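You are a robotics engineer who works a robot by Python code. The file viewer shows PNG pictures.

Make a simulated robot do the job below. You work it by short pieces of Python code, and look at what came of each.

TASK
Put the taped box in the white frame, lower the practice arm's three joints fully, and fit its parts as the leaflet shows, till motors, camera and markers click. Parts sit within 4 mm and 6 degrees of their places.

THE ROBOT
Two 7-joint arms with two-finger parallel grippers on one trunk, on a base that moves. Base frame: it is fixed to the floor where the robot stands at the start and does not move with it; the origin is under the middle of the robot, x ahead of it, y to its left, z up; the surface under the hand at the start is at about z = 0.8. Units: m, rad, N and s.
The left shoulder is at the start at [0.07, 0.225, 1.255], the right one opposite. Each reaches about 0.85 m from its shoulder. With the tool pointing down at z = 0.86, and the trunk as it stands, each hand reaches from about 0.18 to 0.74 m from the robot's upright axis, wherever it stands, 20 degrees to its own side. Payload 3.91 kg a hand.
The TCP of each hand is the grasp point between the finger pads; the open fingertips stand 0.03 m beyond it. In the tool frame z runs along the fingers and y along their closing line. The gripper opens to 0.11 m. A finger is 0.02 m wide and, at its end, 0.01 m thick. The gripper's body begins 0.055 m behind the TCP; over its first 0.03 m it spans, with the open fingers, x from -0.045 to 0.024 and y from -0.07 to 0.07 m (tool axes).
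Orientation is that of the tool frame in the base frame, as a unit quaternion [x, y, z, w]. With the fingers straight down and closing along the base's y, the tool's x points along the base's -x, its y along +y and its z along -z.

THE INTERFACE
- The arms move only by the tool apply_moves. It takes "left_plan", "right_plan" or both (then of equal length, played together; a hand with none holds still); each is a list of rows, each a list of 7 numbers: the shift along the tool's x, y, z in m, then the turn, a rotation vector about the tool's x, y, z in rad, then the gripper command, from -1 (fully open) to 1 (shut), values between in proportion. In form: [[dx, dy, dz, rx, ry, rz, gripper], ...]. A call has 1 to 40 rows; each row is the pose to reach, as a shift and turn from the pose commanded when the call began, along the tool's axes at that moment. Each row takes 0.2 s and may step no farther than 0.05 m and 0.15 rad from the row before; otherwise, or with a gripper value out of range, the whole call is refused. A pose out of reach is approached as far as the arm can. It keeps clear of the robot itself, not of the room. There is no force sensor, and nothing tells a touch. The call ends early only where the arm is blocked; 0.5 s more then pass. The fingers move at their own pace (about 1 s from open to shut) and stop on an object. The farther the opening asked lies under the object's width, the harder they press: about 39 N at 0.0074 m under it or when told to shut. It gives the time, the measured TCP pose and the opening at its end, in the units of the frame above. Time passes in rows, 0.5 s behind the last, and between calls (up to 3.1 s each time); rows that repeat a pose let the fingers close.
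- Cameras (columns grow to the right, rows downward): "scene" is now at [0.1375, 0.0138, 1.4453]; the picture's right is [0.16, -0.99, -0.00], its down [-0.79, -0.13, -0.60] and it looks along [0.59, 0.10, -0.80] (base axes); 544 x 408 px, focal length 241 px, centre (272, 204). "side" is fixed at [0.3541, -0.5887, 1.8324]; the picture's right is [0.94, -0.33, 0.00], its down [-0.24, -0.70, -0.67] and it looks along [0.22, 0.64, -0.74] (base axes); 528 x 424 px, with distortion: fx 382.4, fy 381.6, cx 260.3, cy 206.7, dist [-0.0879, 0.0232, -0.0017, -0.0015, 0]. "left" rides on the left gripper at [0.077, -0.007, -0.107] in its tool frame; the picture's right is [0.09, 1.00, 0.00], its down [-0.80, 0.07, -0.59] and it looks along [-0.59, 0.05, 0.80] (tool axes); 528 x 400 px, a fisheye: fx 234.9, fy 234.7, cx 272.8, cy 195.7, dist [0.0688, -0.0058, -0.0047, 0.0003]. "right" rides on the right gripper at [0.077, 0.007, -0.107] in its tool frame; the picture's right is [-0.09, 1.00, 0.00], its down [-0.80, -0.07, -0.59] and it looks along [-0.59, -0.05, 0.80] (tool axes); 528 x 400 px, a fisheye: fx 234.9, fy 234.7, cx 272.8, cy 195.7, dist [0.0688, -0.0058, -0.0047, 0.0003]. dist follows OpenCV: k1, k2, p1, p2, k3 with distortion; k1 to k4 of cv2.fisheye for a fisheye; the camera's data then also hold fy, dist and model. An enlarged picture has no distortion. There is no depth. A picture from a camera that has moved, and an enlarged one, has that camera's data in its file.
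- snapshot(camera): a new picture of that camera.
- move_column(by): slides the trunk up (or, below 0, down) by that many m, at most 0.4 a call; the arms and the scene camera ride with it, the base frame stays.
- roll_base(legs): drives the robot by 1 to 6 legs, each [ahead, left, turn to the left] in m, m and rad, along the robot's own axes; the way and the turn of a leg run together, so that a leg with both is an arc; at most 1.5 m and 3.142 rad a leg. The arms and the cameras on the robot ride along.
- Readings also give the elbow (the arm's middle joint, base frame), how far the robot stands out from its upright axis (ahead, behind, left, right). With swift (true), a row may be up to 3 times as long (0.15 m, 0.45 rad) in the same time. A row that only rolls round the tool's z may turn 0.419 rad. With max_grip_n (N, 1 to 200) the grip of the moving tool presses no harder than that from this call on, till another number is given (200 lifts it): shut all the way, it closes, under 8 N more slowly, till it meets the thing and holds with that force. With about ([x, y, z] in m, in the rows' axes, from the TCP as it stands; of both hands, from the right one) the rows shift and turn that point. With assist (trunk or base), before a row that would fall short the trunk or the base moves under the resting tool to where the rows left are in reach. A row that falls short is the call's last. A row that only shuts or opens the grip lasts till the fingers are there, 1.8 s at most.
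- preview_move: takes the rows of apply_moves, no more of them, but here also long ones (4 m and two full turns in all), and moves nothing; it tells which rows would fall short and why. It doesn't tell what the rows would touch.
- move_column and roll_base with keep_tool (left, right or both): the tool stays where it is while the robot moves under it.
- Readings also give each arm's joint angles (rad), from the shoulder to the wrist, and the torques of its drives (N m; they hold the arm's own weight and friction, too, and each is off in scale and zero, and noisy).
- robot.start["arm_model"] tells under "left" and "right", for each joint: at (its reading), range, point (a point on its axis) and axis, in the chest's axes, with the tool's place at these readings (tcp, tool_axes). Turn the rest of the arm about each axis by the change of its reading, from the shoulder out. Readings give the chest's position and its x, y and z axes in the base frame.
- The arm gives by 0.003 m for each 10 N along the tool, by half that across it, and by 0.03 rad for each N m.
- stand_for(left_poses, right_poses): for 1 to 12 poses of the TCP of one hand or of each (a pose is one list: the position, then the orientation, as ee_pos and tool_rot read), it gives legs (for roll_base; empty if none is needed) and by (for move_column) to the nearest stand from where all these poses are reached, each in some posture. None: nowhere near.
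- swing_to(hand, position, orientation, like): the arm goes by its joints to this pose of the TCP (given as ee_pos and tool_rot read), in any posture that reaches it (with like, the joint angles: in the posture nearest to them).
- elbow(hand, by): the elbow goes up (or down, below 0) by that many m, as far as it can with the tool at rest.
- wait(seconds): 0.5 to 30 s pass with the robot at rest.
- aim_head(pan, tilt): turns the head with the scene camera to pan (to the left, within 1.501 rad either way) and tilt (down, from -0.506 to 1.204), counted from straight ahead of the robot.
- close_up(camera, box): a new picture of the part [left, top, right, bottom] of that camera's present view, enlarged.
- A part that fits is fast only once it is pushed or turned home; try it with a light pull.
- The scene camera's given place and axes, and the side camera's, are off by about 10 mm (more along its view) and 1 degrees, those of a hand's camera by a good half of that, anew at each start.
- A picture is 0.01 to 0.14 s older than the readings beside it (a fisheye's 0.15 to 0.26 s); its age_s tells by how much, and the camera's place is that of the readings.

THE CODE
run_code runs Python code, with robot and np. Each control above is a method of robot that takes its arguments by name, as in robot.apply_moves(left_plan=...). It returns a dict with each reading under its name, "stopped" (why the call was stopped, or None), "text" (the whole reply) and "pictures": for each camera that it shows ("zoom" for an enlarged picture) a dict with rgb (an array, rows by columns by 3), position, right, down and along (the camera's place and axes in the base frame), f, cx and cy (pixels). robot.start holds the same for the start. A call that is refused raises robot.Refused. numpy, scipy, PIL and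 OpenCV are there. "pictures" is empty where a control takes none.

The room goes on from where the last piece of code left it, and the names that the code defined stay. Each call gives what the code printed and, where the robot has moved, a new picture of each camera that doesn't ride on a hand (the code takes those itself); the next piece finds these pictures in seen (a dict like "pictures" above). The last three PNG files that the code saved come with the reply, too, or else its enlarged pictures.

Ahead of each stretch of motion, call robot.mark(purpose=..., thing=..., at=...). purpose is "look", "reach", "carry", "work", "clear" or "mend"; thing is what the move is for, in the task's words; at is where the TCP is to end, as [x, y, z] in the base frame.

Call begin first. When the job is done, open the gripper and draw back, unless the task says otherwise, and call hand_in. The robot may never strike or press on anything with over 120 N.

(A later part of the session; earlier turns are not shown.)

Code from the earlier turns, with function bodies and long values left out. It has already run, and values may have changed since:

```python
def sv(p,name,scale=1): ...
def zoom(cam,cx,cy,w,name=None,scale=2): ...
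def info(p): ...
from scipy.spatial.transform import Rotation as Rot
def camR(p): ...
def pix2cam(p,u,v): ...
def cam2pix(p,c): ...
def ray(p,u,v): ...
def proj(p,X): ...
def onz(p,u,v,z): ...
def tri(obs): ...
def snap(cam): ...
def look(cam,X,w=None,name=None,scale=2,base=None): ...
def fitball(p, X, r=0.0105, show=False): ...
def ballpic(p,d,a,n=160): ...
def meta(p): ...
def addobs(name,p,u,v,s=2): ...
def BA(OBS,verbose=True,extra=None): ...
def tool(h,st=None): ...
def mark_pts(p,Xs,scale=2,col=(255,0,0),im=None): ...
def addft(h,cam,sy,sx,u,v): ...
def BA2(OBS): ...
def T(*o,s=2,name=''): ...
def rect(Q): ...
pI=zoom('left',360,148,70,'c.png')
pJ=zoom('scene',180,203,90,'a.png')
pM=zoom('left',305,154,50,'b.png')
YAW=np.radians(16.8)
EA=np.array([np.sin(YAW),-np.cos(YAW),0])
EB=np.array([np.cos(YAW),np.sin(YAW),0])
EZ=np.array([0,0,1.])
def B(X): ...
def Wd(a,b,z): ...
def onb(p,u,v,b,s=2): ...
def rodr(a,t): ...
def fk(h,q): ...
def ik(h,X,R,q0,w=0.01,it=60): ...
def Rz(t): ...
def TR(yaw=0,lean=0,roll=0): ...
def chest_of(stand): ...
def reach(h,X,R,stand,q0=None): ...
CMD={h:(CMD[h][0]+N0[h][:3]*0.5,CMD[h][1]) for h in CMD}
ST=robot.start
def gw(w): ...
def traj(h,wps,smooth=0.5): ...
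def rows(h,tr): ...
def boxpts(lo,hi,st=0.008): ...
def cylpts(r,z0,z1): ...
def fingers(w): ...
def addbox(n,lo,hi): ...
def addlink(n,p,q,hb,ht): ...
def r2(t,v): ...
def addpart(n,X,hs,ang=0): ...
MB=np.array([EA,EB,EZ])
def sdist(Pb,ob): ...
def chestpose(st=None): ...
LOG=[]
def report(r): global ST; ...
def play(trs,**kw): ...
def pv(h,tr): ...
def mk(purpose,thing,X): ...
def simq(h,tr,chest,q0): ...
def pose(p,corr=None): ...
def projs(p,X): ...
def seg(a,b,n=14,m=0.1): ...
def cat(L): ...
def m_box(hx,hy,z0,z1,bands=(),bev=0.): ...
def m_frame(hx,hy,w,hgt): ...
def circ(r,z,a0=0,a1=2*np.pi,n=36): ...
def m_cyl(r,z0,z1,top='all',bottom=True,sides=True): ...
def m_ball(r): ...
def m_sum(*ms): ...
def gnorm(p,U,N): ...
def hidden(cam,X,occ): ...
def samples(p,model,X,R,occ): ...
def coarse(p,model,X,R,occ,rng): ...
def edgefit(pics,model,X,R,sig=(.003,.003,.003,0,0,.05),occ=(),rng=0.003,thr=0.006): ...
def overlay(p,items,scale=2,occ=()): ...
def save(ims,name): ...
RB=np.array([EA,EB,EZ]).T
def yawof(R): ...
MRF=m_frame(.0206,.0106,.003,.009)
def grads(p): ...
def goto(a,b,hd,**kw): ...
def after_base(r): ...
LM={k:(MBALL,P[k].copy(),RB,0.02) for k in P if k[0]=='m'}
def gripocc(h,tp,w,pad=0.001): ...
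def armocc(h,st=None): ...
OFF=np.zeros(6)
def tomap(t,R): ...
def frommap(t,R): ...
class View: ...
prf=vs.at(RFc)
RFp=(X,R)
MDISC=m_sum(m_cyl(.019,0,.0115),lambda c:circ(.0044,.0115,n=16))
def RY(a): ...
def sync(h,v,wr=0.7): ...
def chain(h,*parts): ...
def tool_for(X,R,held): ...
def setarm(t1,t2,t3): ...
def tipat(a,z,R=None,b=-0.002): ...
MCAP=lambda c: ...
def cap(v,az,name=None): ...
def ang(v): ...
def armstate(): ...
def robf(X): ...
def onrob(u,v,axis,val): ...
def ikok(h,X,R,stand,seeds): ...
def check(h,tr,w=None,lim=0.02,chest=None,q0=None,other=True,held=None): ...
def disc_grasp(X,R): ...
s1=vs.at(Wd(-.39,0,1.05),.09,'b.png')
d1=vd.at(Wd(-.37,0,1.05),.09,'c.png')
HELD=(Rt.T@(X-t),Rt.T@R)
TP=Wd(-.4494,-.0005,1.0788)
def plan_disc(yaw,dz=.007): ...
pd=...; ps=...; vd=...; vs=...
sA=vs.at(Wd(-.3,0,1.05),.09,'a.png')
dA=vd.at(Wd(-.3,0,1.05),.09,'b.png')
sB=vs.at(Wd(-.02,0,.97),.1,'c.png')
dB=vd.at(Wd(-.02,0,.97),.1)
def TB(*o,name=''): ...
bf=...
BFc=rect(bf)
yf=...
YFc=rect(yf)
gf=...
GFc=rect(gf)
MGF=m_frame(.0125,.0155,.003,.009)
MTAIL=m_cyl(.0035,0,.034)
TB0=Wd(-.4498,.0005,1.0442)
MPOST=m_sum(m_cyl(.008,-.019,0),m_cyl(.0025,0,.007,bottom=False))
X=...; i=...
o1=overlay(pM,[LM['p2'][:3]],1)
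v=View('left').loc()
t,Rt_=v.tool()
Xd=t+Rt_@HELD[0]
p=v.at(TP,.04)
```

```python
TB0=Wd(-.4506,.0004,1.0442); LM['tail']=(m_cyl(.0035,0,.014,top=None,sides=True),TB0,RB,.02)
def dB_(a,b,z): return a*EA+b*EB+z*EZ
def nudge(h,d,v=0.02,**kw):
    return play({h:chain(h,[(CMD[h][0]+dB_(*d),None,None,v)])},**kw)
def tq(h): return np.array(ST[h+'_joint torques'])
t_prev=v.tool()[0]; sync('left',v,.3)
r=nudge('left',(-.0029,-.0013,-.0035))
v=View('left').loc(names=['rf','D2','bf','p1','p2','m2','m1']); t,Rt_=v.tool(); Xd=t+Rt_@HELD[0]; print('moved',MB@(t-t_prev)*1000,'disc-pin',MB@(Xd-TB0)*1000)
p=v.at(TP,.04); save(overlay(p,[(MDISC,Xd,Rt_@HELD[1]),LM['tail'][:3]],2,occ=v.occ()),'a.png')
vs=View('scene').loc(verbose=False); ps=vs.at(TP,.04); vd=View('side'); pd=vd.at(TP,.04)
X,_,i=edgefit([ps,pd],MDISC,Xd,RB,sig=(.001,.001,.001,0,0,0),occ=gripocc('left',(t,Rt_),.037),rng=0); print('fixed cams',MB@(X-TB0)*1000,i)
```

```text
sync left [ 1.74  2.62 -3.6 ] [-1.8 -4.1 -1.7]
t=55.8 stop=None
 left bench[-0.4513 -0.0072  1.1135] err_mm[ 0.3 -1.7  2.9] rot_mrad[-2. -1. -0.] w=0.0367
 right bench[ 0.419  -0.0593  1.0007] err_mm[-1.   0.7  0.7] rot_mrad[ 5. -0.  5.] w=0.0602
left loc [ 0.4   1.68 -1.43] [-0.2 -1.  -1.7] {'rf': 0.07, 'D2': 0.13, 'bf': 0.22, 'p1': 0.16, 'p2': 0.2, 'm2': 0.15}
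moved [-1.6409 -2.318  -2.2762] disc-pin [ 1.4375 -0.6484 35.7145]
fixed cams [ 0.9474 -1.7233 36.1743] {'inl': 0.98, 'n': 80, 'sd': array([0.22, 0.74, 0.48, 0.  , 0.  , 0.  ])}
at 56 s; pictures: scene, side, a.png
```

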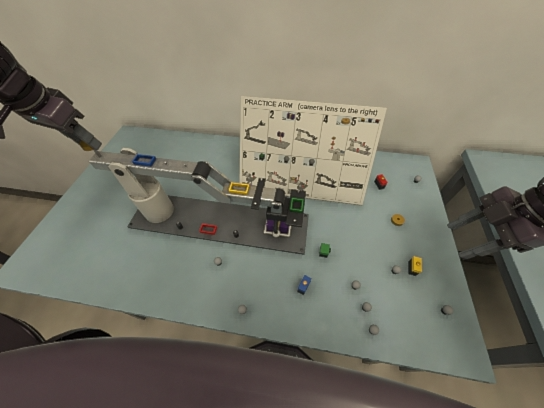

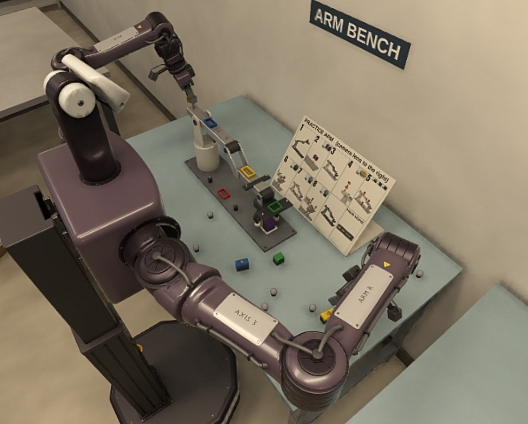

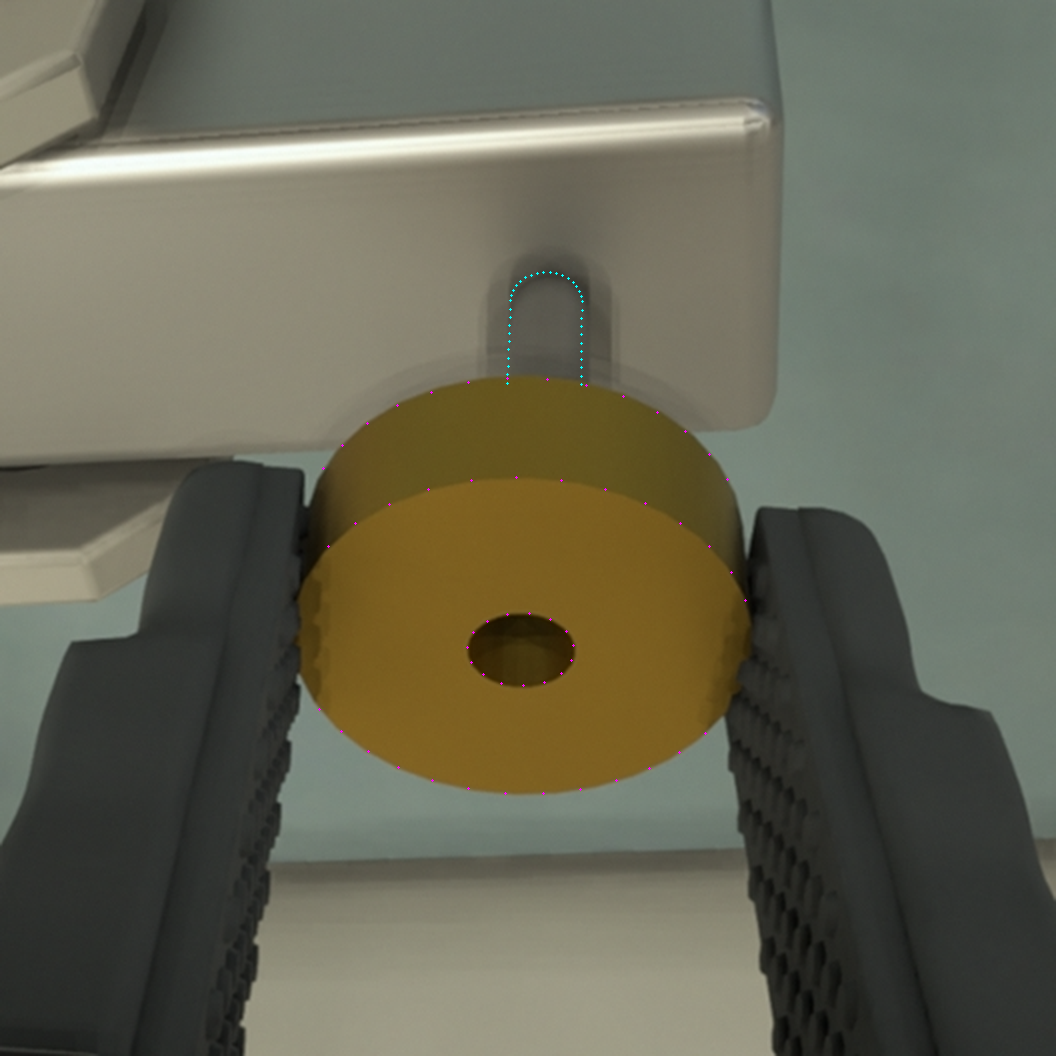

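```python
v=View('left').loc(names=['rf','D2','bf','p1','p2','m2','m1']); t,Rt_=v.tool(); Xd=t+Rt_@HELD[0]; print('disc-pin',MB@(Xd-TB0)*1000)
p=v.at(TB0,.015,'a.png'); 
for r_ in LOG[-3:]: print(r_['left_joint angles'],r_['left_joint torques'])
c,Rc=chestpose(); q=np.array(ST['left_joint angles']); pp,RR,ps_,as_=fk('left',q); J=MB@Rc@np.cross(as_,pp-ps_).T; print(J)
```

```text
left loc [ 0.35  1.61 -1.42] [-0.  -1.1 -1.7] {'rf': 0.06, 'D2': 0.12, 'bf': 0.21, 'p1': 0.15, 'p2': 0.18, 'm2': 0.15}
disc-pin [ 1.3932 -0.697  35.7344]
[1.454, -0.18, -2.025, 1.29, -0.906, -0.15, 2.18] [20.11, -0.29, 6.96, -0.79, 0.06, -0.29, -0.12]
[2.482, 1.295, -2.33, 1.456, -1.456, 0.225, 1.51] [16.21, -8.9, 9.56, -0.96, 0.31, 0.15, -0.12]
[2.48, 1.306, -2.332, 1.456, -1.456, 0.22, 1.501] [16.44, -8.89, 9.69, -0.65, 0.28, -0.03, -0.13]
[[-0.0002 -0.1441  0.1092  0.3071  0.0251  0.1888 -0.    ]
 [ 0.1431 -0.1764  0.1975 -0.0359  0.2501 -0.02   -0.    ]
 [ 0.419  -0.2265  0.3583 -0.0632  0.0679  0.0039 -0.    ]]
at 56 s; pictures: a.png
```

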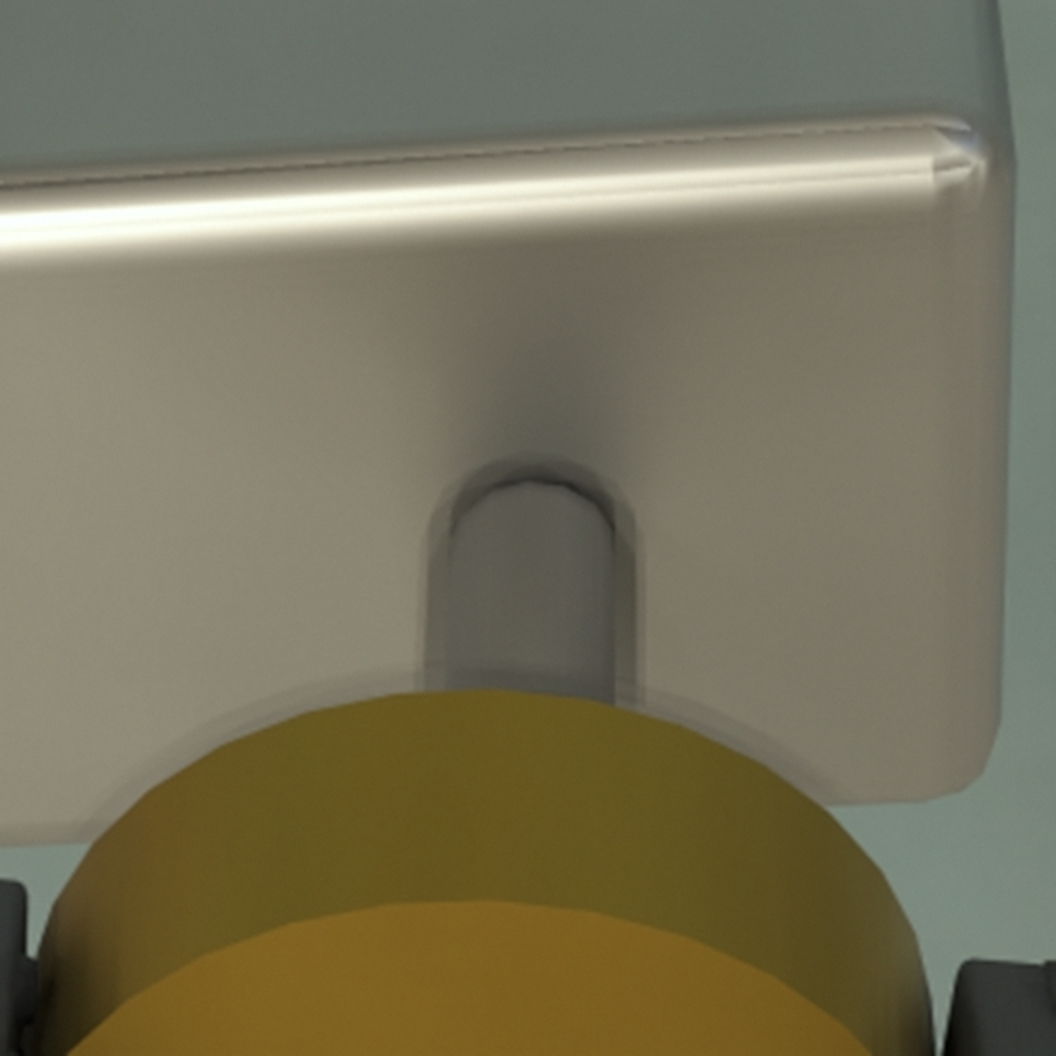

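```python
t_prev=t; p0=CMD['left'][0]
tl=chain('left',[(p0+dB_(-.0017,.0009,-.0008),None,None,.01),(p0+dB_(-.0017,.0009,-.008),None,None,.015)]); r=play({'left':tl})
def held_fit(v,model,held,sig=(.001,.001,.001,.03,.03,.01),rad=.035,rng=.002,dz=0.008,name='a.png',extra=()):
    t,Rt=v.tool(); X0=t+Rt@held[0]; p=v.at(X0+[0,0,dz],rad)
    X,R,i=edgefit(p,model,X0,Rt@held[1],sig=sig,occ=v.occ(),rng=rng)
    print('held at',B(X),'yaw',yawof(R),'tilt deg',np.degrees(RB.T@R[:,2])[:2].round(2),'slip mm',(MB@(X-X0)*1000).round(2),i['inl'])
    if name: save(overlay(p,[(model,X,R)]+list(extra),2,occ=v.occ()),name)
    return X,R
v=View('left').loc(names=['rf','D2','bf','p1','p2','m2','m1']); print('moved',MB@(v.tool()[0]-t_prev)*1000)
X,R=held_fit(v,MDISC,HELD,extra=[LM['tail'][:3]]); print('disc-pin',MB@(X-TB0)*1000,tq('left'))
```

```text
t=57.1 stop=None
 left bench[-0.453  -0.0077  1.1112] err_mm[ 0.3 -3.1  8.6] rot_mrad[7. 0. 2.] w=0.0367
 right bench[ 0.42   -0.0602  1.0006] err_mm[-0.  -0.2  0.6] rot_mrad[2. 3. 5.] w=0.0602
left loc [ 0.74  1.2  -2.04] [-0.1  0.5 -2.8] {'rf': 0.04, 'D2': 0.14, 'bf': 0.18, 'p1': 0.07, 'p2': 0.19, 'm2': 0.18}
moved [-1.4549  0.021  -2.0212]
held at [-0.4508 -0.0003  1.0783] yaw 39.88 tilt deg [-0.03 -0.17] slip mm [-0.06 -0.31  0.3 ] 1.0
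disc-pin [-0.2403 -0.713  34.065 ] [ 8.59 -7.45  5.9   0.24  0.19  0.47 -0.06]
at 57 s; pictures: scene, side, a.png
```

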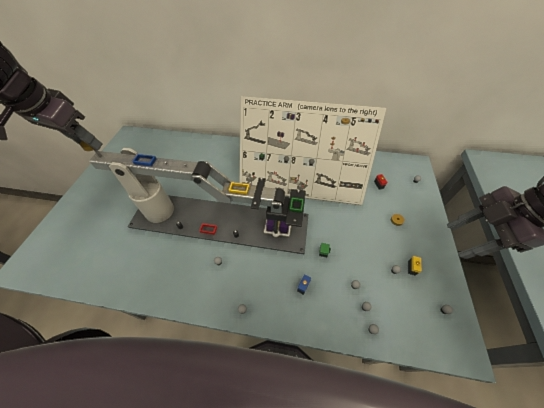

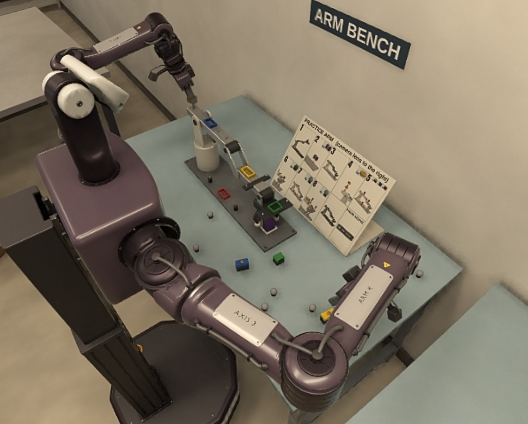

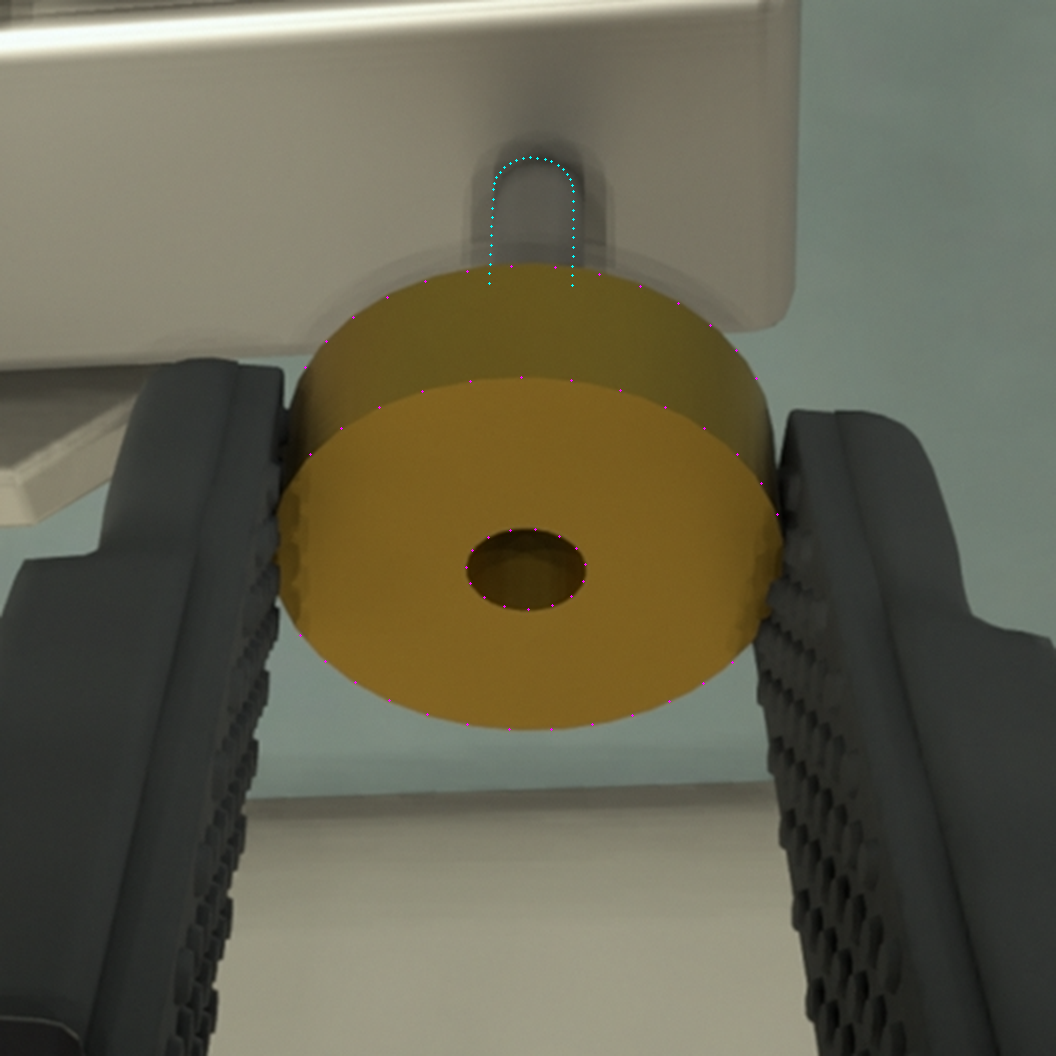

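```python
vs=View('scene').loc(verbose=False); ps=vs.at(TP,.04); vd=View('side'); pd=vd.at(TP,.04); occ=gripocc('left',v.tool(),.037)
MDISC2=m_sum(m_cyl(.019,0,.012),lambda c:circ(.0045,.012,n=16))
for pics in ([ps],[pd],[ps,pd]):
    X2,_,i=edgefit(pics,MDISC2,np.r_[X[:2],1.078],RB,sig=(.001,.001,.0001,0,0,0),occ=occ,rng=0)
    X3,_,i3=edgefit(pics,m_cyl(.00375,0,.016,top=None),TB0,RB,sig=(.001,.001,.0001,0,0,0),occ=occ,rng=0); print(B(X2),B(X3),i['inl'],i3['inl'])
def crop(im,p,X,n,scale):
    u,v=(proj(p,X)*scale).astype(int); return im[max(0,v-n):v+n,max(0,u-n):u+n]
save([crop(overlay(q_,[(MDISC2,X2,RB),(m_cyl(.00375,0,.034),X3,RB)],sc_,occ=occ),q_,TP-[0,0,.005],330,sc_) for q_,sc_ in ((ps,4),(pd,5))],'a.png')
```

```text
[-0.4512 -0.0003  1.078 ] [-0.4511  0.0007  1.0442] 0.97 0.92
[-0.4515 -0.0006  1.078 ] [-0.4511  0.0007  1.0442] 0.96 1.0
[-0.4513 -0.0004  1.078 ] [-0.4512  0.0007  1.0442] 0.98 0.96
at 57 s; pictures: a.png
```

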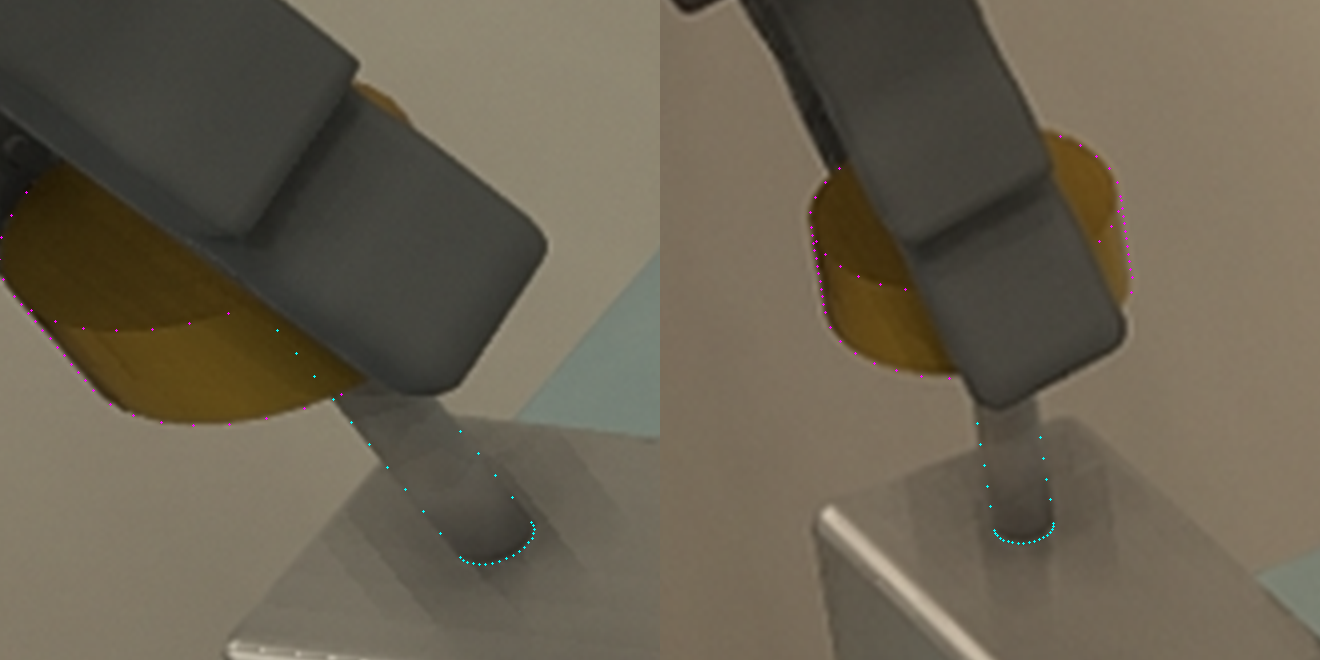

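```python
TB0=Wd(-.4510,.0006,1.0442); MTAIL=m_cyl(.00375,0,.016,top=None); MDISC=MDISC2; LM['tail']=(MTAIL,TB0,RB,.02)
t_prev=v.tool()[0]; p0=CMD['left'][0]
tl=chain('left',[(p0+dB_(0,.0002,.0048),None,None,.015),(p0+dB_(0,.0011,.0042),None,None,.004)]); r=play({'left':tl})
def discstate(z=None):
    global v,ps,pd
    v=View('left').loc(names=['rf','D2','bf','p1','p2','m2','m1'],verbose=False); print('moved',(MB@(v.tool()[0]-t_prev)*1000).round(2))
    X,R=held_fit(v,MDISC,HELD,extra=[LM['tail'][:3]]); print('disc-pin',(MB@(X-TB0)*1000).round(2),tq('left'))
    vs=View('scene').loc(verbose=False); ps=vs.at(X,.04); vd=View('side'); pd=vd.at(X,.04); occ=gripocc('left',v.tool(),.037)
    X2,_,i=edgefit([ps,pd],MDISC,X,RB,sig=(.001,.001,.0002,0,0,0),occ=occ,rng=0); print('fixed cams',(MB@(X2-TB0)*1000).round(2),i['inl']); return X,X2
X,X2=discstate()
```

```text
t=58.5 stop=None
 left bench[-0.4528 -0.005   1.1117] err_mm[ 0.5 -1.5  4.9] rot_mrad[5. 1. 2.] w=0.0367
 right bench[ 0.4194 -0.0594  0.9998] err_mm[-0.6  0.6 -0.2] rot_mrad[2. 1. 5.] w=0.0602
moved [ 0.39  1.14 -0.37]
held at [-0.4503  0.0013  1.0769] yaw 39.88 tilt deg [-0.15 -0.12] slip mm [-0.01  0.32 -0.7 ] 1.0
disc-pin [ 0.68  0.69 32.66] [14.33 -8.38  8.46 -0.55  0.02  0.29 -0.07]
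fixed cams [-0.43  0.43 32.76] 0.98
at 59 s; pictures: scene, side, a.png
```

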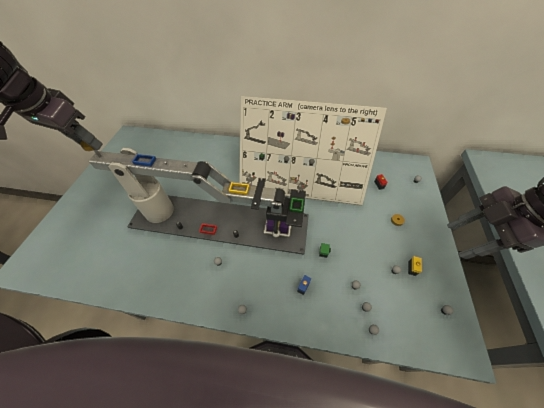

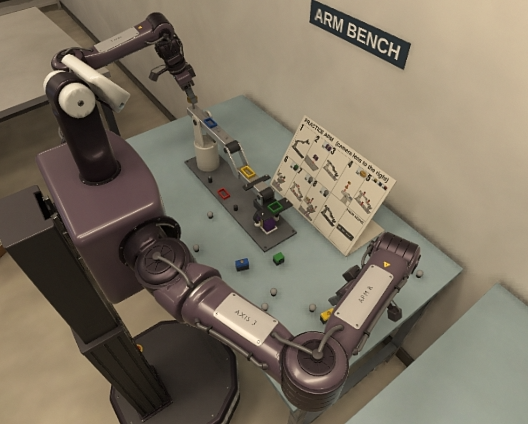

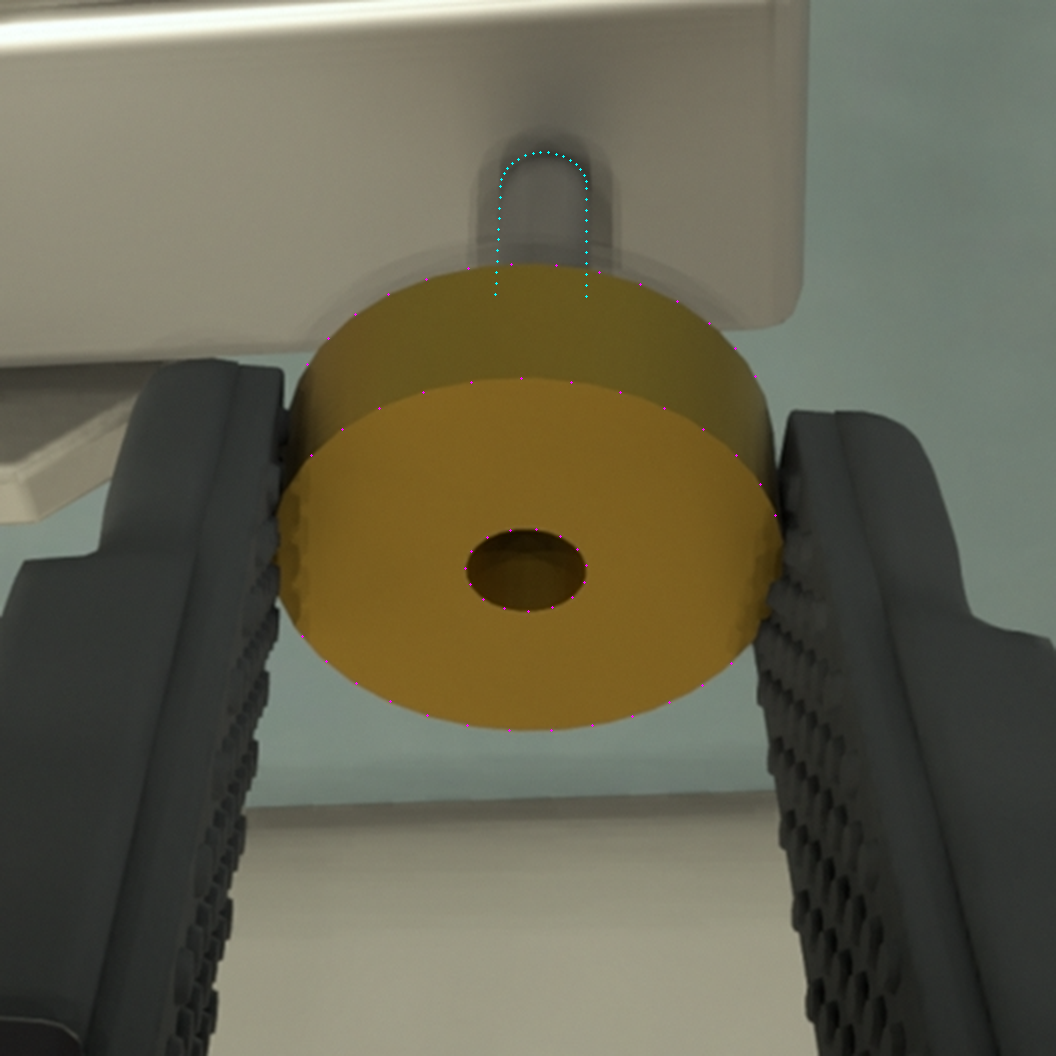

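```python
def held_fit(v,model,held,sig=(.0002,.0002,.0002,.03,.03,.01),rad=.035,rng=0,dz=0.008,name='a.png',extra=()):
    t,Rt=v.tool(); X0=t+Rt@held[0]; p=v.at(X0+[0,0,dz],rad)
    X,R,i=edgefit(p,model,X0,Rt@held[1],sig=sig,occ=v.occ(),rng=rng)
    print('held at',B(X),'yaw',yawof(R),'tilt deg',np.degrees(RB.T@R[:,2])[:2].round(2),'slip mm',(MB@(X-X0)*1000).round(2),i['inl'])
    if name: save(overlay(p,[(model,X,R)]+list(extra),2,occ=v.occ()),name)
    return X,R
t_prev=v.tool()[0]; r=nudge('left',(-.0002,0.0002,-.004),.01); X,X2=discstate()
```

```text
t=59.8 stop=None
 left bench[-0.4534 -0.0061  1.1053] err_mm[ 0.2 -2.8  2.5] rot_mrad[ 3. -1.  2.] w=0.0367
 right bench[ 0.4196 -0.0593  0.9996] err_mm[-0.4  0.7 -0.4] rot_mrad[2. 1. 5.] w=0.0602
moved [-0.94  0.44 -4.25]
held at [-0.4513  0.0012  1.073 ] yaw 39.84 tilt deg [-0.12  0.12] slip mm [-0.04 -0.15 -0.28] 1.0
disc-pin [-0.26  0.63 28.84] [15.58 -8.44  9.41 -1.08  0.18 -0.24 -0.14]
fixed cams [-0.27 -0.31 28.83] 0.98
at 60 s; pictures: scene, side, a.png
```

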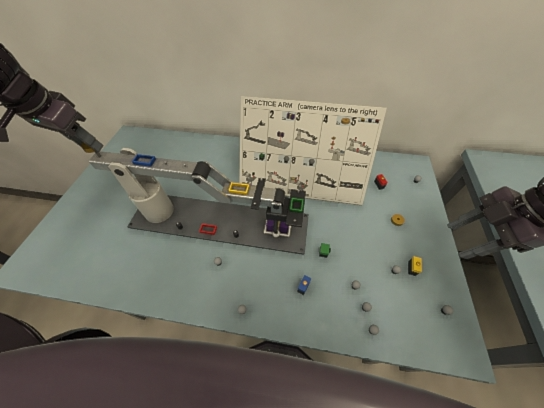

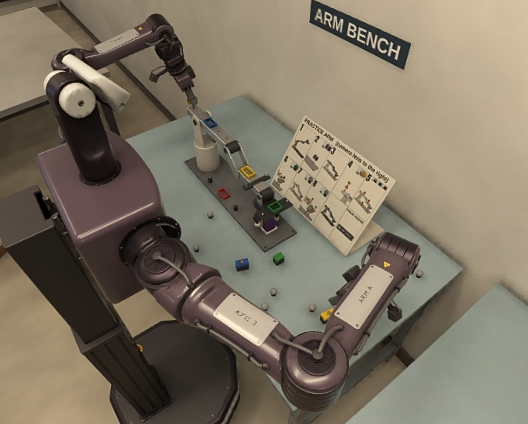

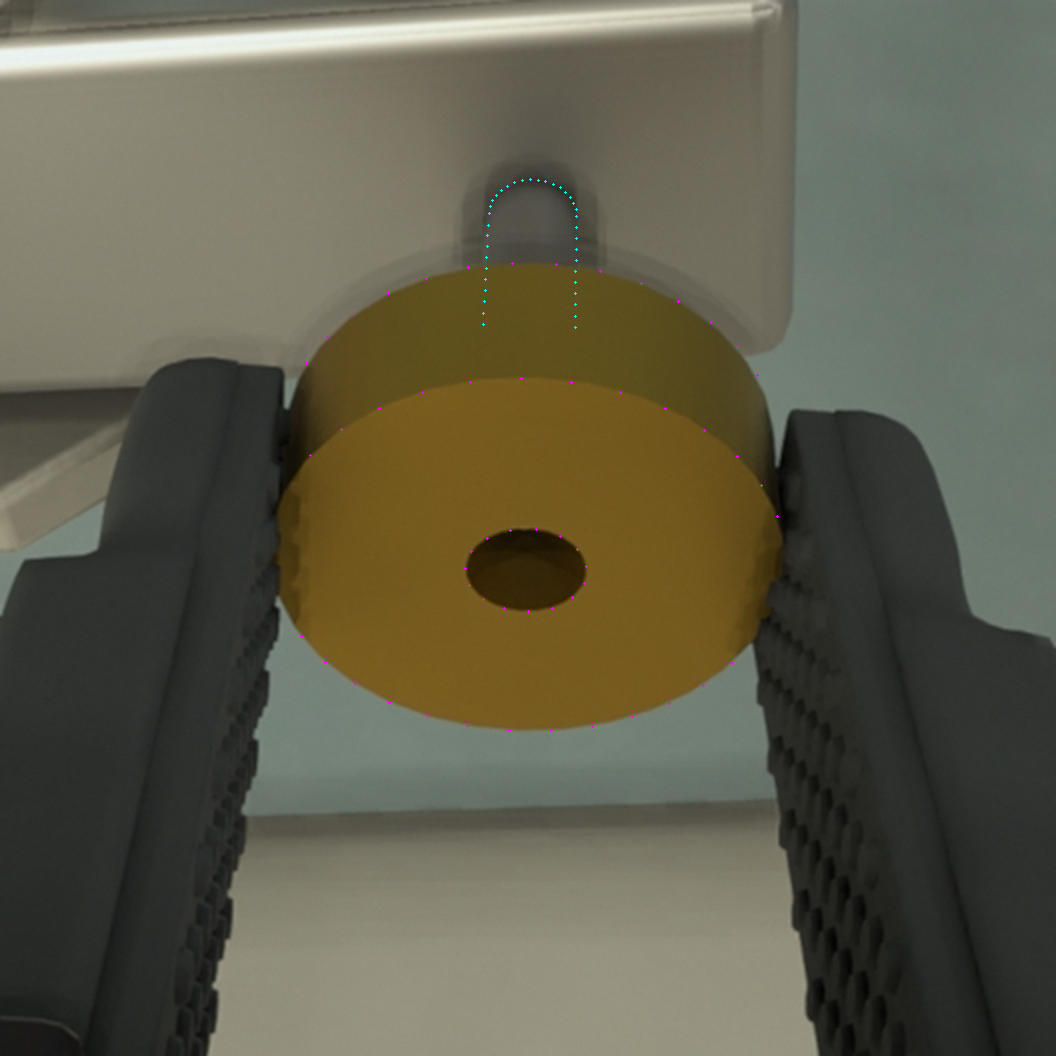

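```python
t_prev=v.tool()[0]; r=nudge('left',(0.0002,0,-.0290),.04)
v=View('left').loc(names=['rf','D2','bf','p1','p2','m2','m1'],verbose=False); print('moved',(MB@(v.tool()[0]-t_prev)*1000).round(2),tq('left'))
X,R=held_fit(v,MDISC,HELD)
if abs(X[2]-1.0442)<.002:
    sync('left',v,.2); p0=CMD['left'][0]
    tl=chain('left',gw(.052),[(p0+[0,0,.045],None,None,.08),(p0+dB_(.05,0,.055),None,gw(.055),.1)])
    mk('clear','first disc',tl[-1][0]); r=play({'left':tl})
    vs=View('scene').loc(verbose=False); ps=vs.at(X,.04); pd=View('side').at(X,.04)
    X2,_,i=edgefit([ps,pd],MDISC,X,RB,sig=(.001,.001,.001,0,0,0),rng=0); print(B(X2),i); save(overlay(ps,[(MDISC,X2,RB)]),'b.png')
```

```text
t=61.8 stop=None
 left bench[-0.4534 -0.005   1.0768] err_mm[-0.  -1.7  3. ] rot_mrad[ 1. -0.  2.] w=0.0367
 right bench[ 0.4193 -0.0595  0.9996] err_mm[-0.7  0.5 -0.4] rot_mrad[2. 1. 5.] w=0.0602
moved [ -0.04   0.21 -29.39] [15.32 -9.12  9.64 -1.08  0.67 -0.1  -0.12]
held at [-0.4513  0.0015  1.0437] yaw 39.98 tilt deg [-0.16 -0.01] slip mm [-0.04 -0.13 -0.22] 0.88
sync left [ 0.86 -1.46  2.01] [ 1.4 -2.   0.2]
t=65.8 stop=None
 left bench[-0.4031 -0.0044  1.1321] err_mm[-0.7  0.3  1.3] rot_mrad[5. 1. 2.] w=0.0558
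 right bench[ 0.4195 -0.0594  0.9996] err_mm[-0.5  0.6 -0.4] rot_mrad[2. 1. 5.] w=0.0602
[-0.4513  0.0012  1.0436] {'inl': 0.99, 'n': 179, 'sd': array([0.21, 0.64, 0.44, 0.  , 0.  , 0.  ])}
at 66 s; pictures: scene, side, a.png, b.png
```

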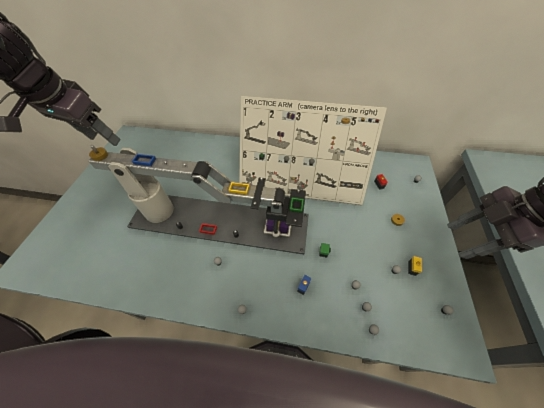

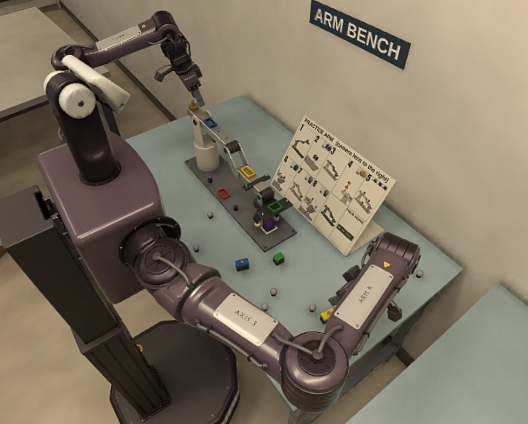

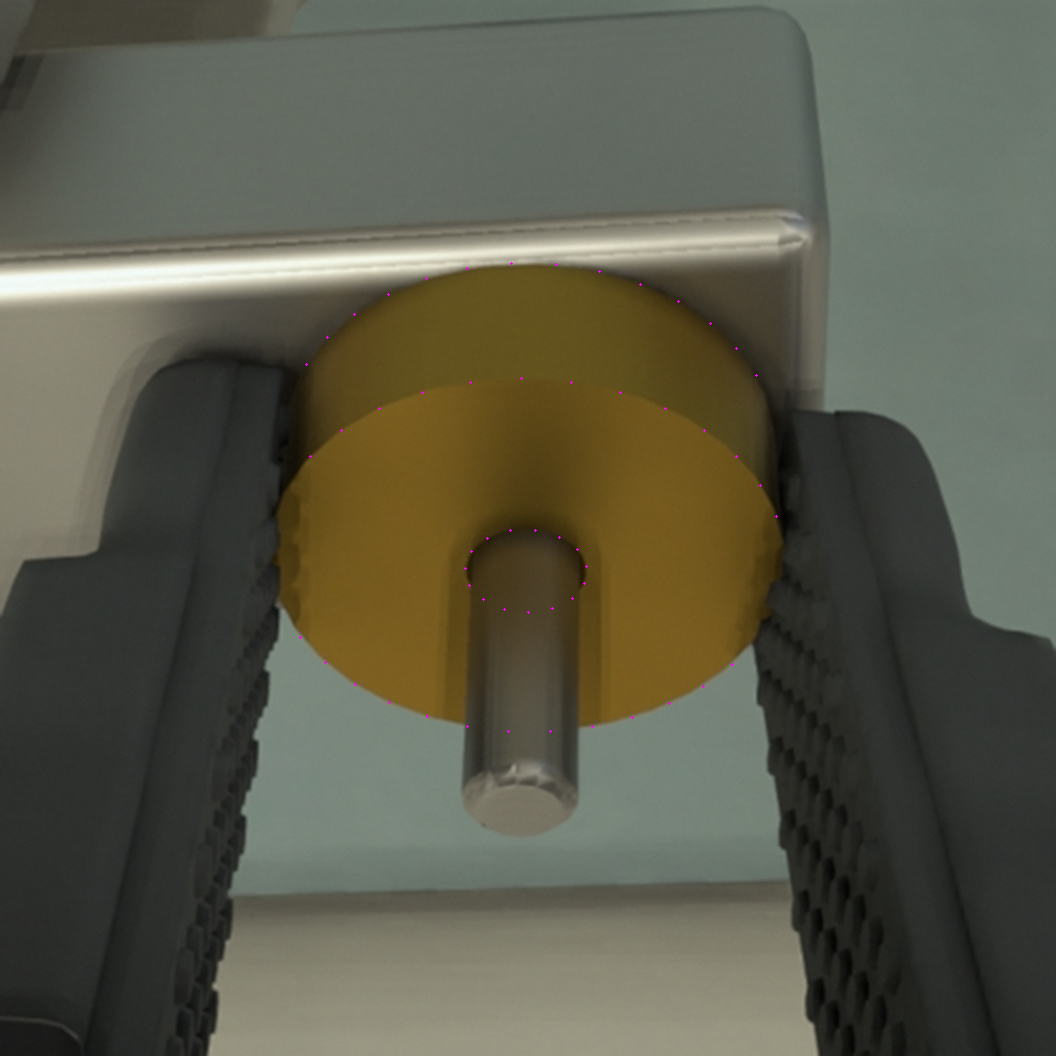

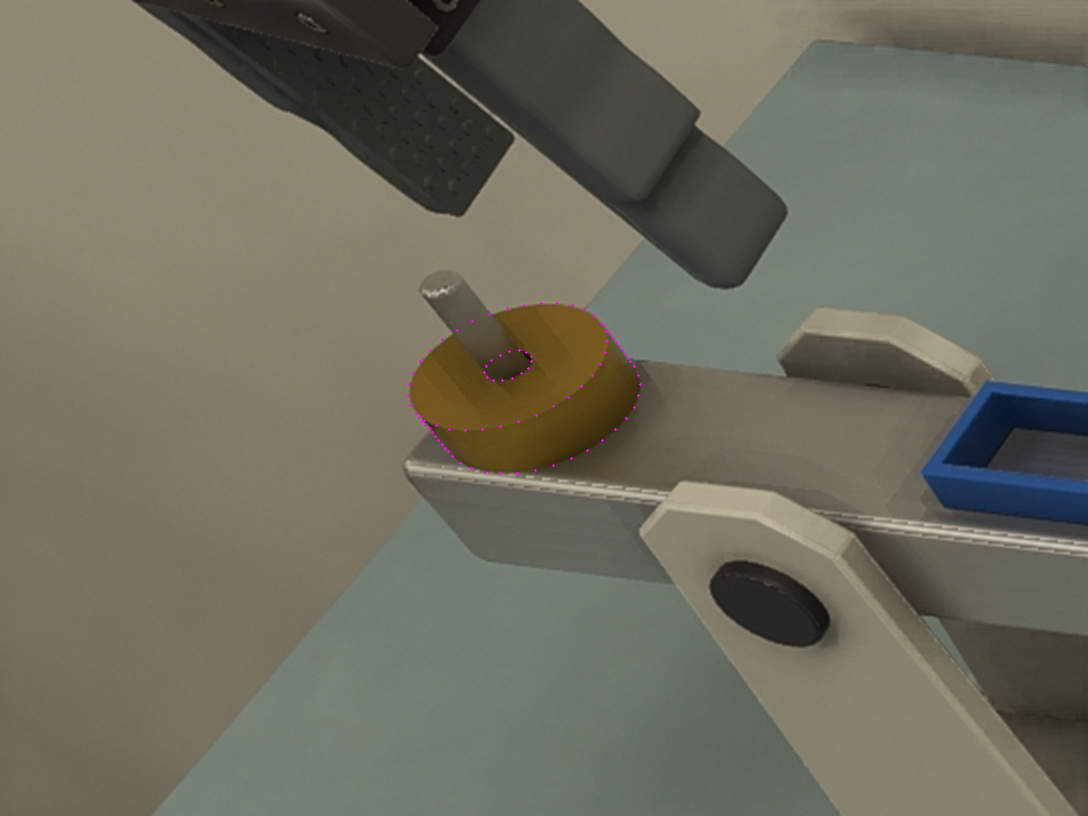

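```python
LM['D1p']=(m_cyl(.019,0,.012),X2.copy(),RB,.03); del LM['tail']; TB0=Wd(-.4512,.0009,1.0438); addbox('discs',[-.471,-.019,1.044],[-.431,.021,1.079])
addbox('bframe',[-.354,-.014,1.044],[-.306,.014,1.0535]); addbox('yframe',[-.124,-.014,.979],[-.076,.014,.9885])
for a in (-.3,-.12): addbox('post%g'%a,[a-.008,-.053,.81],[a+.008,-.037,.837])
for a in (-.275,-.225): addbox('pin%g'%a,[a-.003,-.003,1.044],[a+.003,.003,1.051])
def after_base(r):
    global OFF
    old=ST; x0,y0,t0=old['robot x, y, heading']; x,y,th=r['robot x, y, heading']
    c0,Rc0=chestpose(old); c1,Rc1=chestpose(r); Q=Rz(th-t0)
    for h in CMD:
        Xp=np.array([x,y,0])+Q@(CMD[h][0]-[x0,y0,0]); Rp=Q@CMD[h][1]; t,R=tool(h,r)
        CMD[h]=((Xp+t)/2,Rot.from_matrix([Rp,R]).mean().as_matrix())
    report(r); print('base',B([x,y,0]),np.degrees(th-YAW),r['chest position'])
    if r['stopped']: print(r['text'])
mk('reach','second disc',LM['D2'][1]); r=goto(0.17,-0.385,0)
vs=View('scene').loc(sig=(.003,.006),rng=.008)
for h in ('left','right'):
    v=View(h).loc(sig=(.002,.004),rng=.008); print((MB@(v.tool()[0]-CMD[h][0])*1000).round(1))
RD2=TR(-40,16); gD=disc_grasp(LM['D2'][1],RD2)
tl=chain('left',[(Wd(-.05,.04,1.11),TR(-25,16),None,.22),(Wd(.22,.03,1.0),RD2,None,.22),(gD+dB_(-.015,-.01,.07),None,None,.2),(gD+[0,0,.018],None,None,.1)]); check('left',tl); pv('left',tl)
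```

```text
leg [ 0.1155 -0.1047] 0.0032153143350474034
t=67.8 stop=None
 left bench[-0.3029  0.1071  1.1305] err_mm[ 2.8  2.1 -0.2] rot_mrad[ 3.  1. -3.] w=0.0558
 right bench[0.522  0.0599 0.9998] err_mm[ 3.7 -0.9 -0.1] rot_mrad[ 0.  0. -2.] w=0.0602
base [ 0.1673 -0.3846  0.    ] 0.7898043105162714 [0.3251, -0.0691, 1.2565]
scene loc [ 0.4  -0.17 -0.55] [-0.3  0.1 -0.2] {'m2': 0.29, 'm3': 0.05, 'm6': 0.08, 'm8': 0.18, 'rf': 0.1, 'red': 0.11, 'blue': 0.18, 'yellow': 0.03, 'green': 1.09, 'D2': 0.07, 'bf': 0.22, 'yf': 0.11, 'gf': 0.19, 'p1': 0.12, 'p2': 0.11, 'D1p': 0.04}
left loc [-0.18  0.71 -0.16] [0.7 0.3 0.6] {'yf': 0.01}
[3.5 3.1 0.3]
right loc [-0.25 -0.78 -1.14] [ 1.  -0.1 -1.4] {'m4': 0.2, 'm5': 0.06, 'm6': 0.07, 'm7': 0.07, 'm8': 0.17, 'red': 0.35, 'yellow': 1.41, 'D2': 0.25}
[ 2.8 -1.2 -1. ]
left 23 rows; ik err 0.0001 q [ 1.5  -0.4  -2.11  0.99 -0.9   0.02  2.35] {'fing-D2': (0.0084, 22), 'fing-table': (0.0192, 22)}
left hand would fall short: row 22 (row 22: the arm would meet the robot's body; short by 0.006 m and 0.0 rad; another posture of the arm reaches the last pose; with assist the robot looks for a place from which the rows are in reach)
at 68 s; pictures: scene, side, 659_zoom.png, 660_zoom.png, 661_zoom.png
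```

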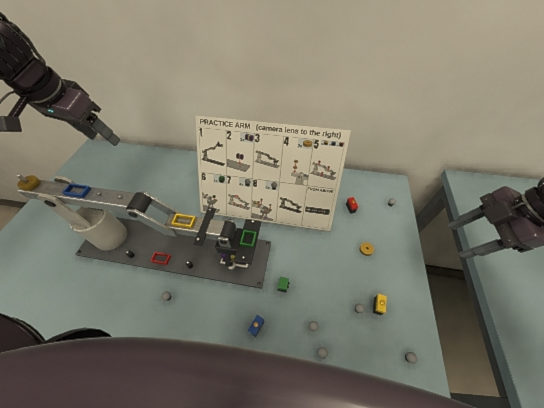

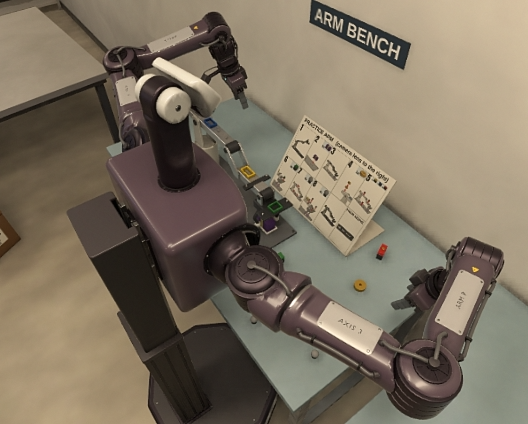

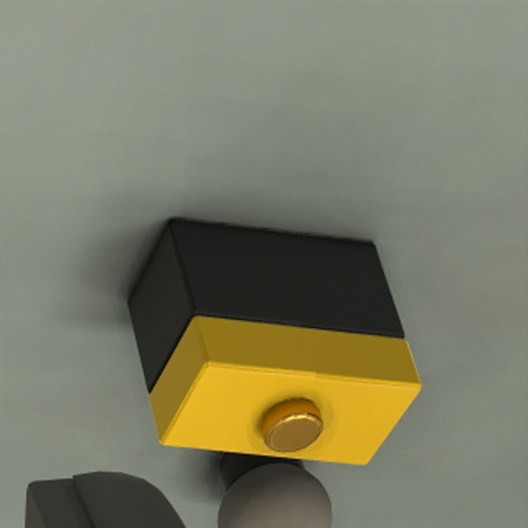

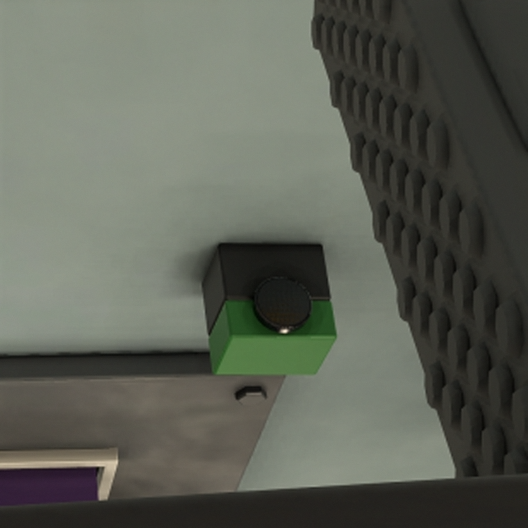

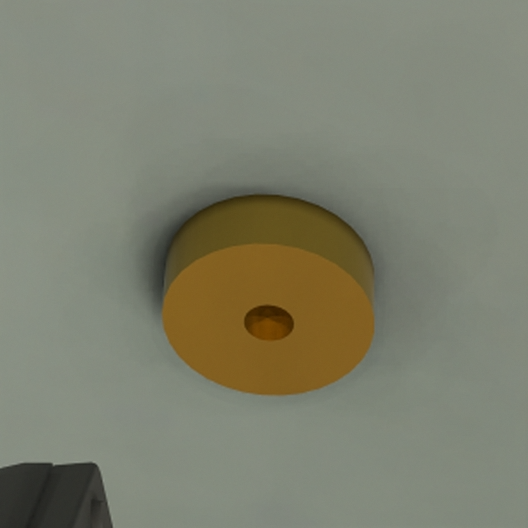

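```python
for h in ('left','right'):
    v=View(h); t,R=v.tool(); CMD[h]=(t.copy(),R.copy())
def ok(h,tr):
    txt=robot.preview_move(**{h+'_plan':rows(h,tr)})['text']; return txt
for yw,ln in ((-65,18),(-85,18),(-85,22)):
    RD2=TR(yw,ln); gD=disc_grasp(LM['D2'][1],RD2)
    tl=chain('left',[(Wd(-.05,.04,1.11),TR(yw/2,16),None,.22),(Wd(.22,.03,1.0),RD2,None,.22),(gD+dB_(-.015,-.01,.07),None,None,.2),(gD+[0,0,.018],None,None,.1)])
    t2=tl+[(gD+dB_(.003,0,-.003),RD2,tl[-1][2])]; check('left',t2); print(yw,ln,ok('left',t2))
```

```text
left 24 rows; ik err 0.0002 q [ 1.51 -0.38 -2.25  1.   -0.67  0.17  1.99] {'fing-D2': (0.003, 23), 'fing-table': (-0.0019, 23)}
-65 18 every row is in reach
left 24 rows; ik err 0.0002 q [ 1.5  -0.38 -2.27  0.93 -0.64  0.33  1.62] {'fing-D2': (0.0081, 23), 'fing-table': (-0.0019, 23)}
-85 18 every row is in reach
left 23 rows; ik err 0.0002 q [ 1.49 -0.3  -2.24  1.   -0.57  0.27  1.6 ] {'fing-D2': (0.0081, 22), 'fing-table': (-0.0019, 22)}
-85 22 every row is in reach
at 68 s; pictures: scene, side
```

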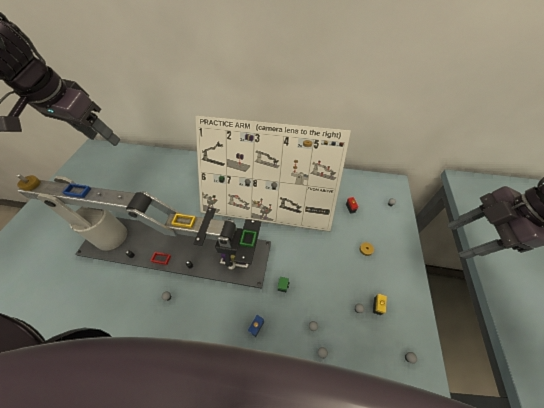

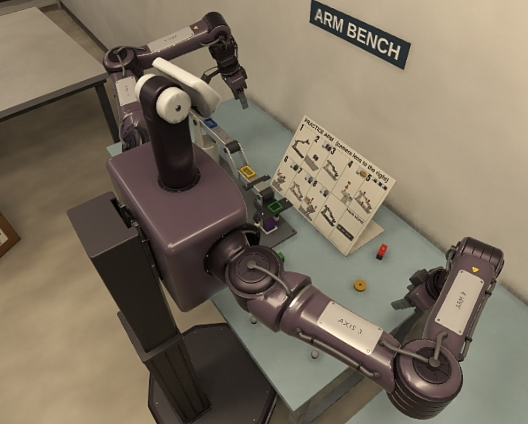

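```python
RD2=TR(-70,18); gD=disc_grasp(LM['D2'][1],RD2)
tl=chain('left',[(Wd(-.05,.04,1.11),TR(-35,16),None,.22),(Wd(.22,.03,1.0),RD2,None,.22),(gD+dB_(-.015,-.01,.07),None,None,.2),(gD+[0,0,.018],None,None,.1)])
check('left',tl); assert ok('left',tl).startswith('every')
mk('reach','second disc',gD); r=play({'left':tl})
v=View('left').loc(); sync('left',v,.3); X0=LM['D2'][1]; p=v.at(X0,.04)
X,_,i=edgefit(p,MDISC,X0,RB,sig=(.002,.002,.0002,0,0,0),occ=v.occ()); print(B(X),B(X0),i['inl']); save(overlay(p,[(MDISC,X,RB)],1,occ=v.occ()),'a.png')
```

```text
left 23 rows; ik err 0.0002 q [ 1.57 -0.34 -2.22  1.06 -0.68  0.2   1.91] {'fing-D2': (0.0092, 22), 'fing-table': (0.0191, 22)}
t=73.6 stop=None
 left bench[0.3619 0.0913 0.8521] err_mm[-0.6  0.3  0.8] rot_mrad[-1.  1.  1.] w=0.0558
 right bench[0.5219 0.0599 1.0004] err_mm[ 0.5 -0.3  0.3] rot_mrad[2. 1. 0.] w=0.0602
left loc [-0.64 -0.25  0.52] [-2.7 -0.2 -3.1] {'red': 0.11, 'yellow': 0.12, 'D2': 0.21}
sync left [-0.89 -1.01  0.89] [-4.9  1.1 -2.3]
[0.3682 0.0928 0.7994] [0.3683 0.0931 0.7995] 0.97
at 74 s; pictures: scene, side, a.png
```

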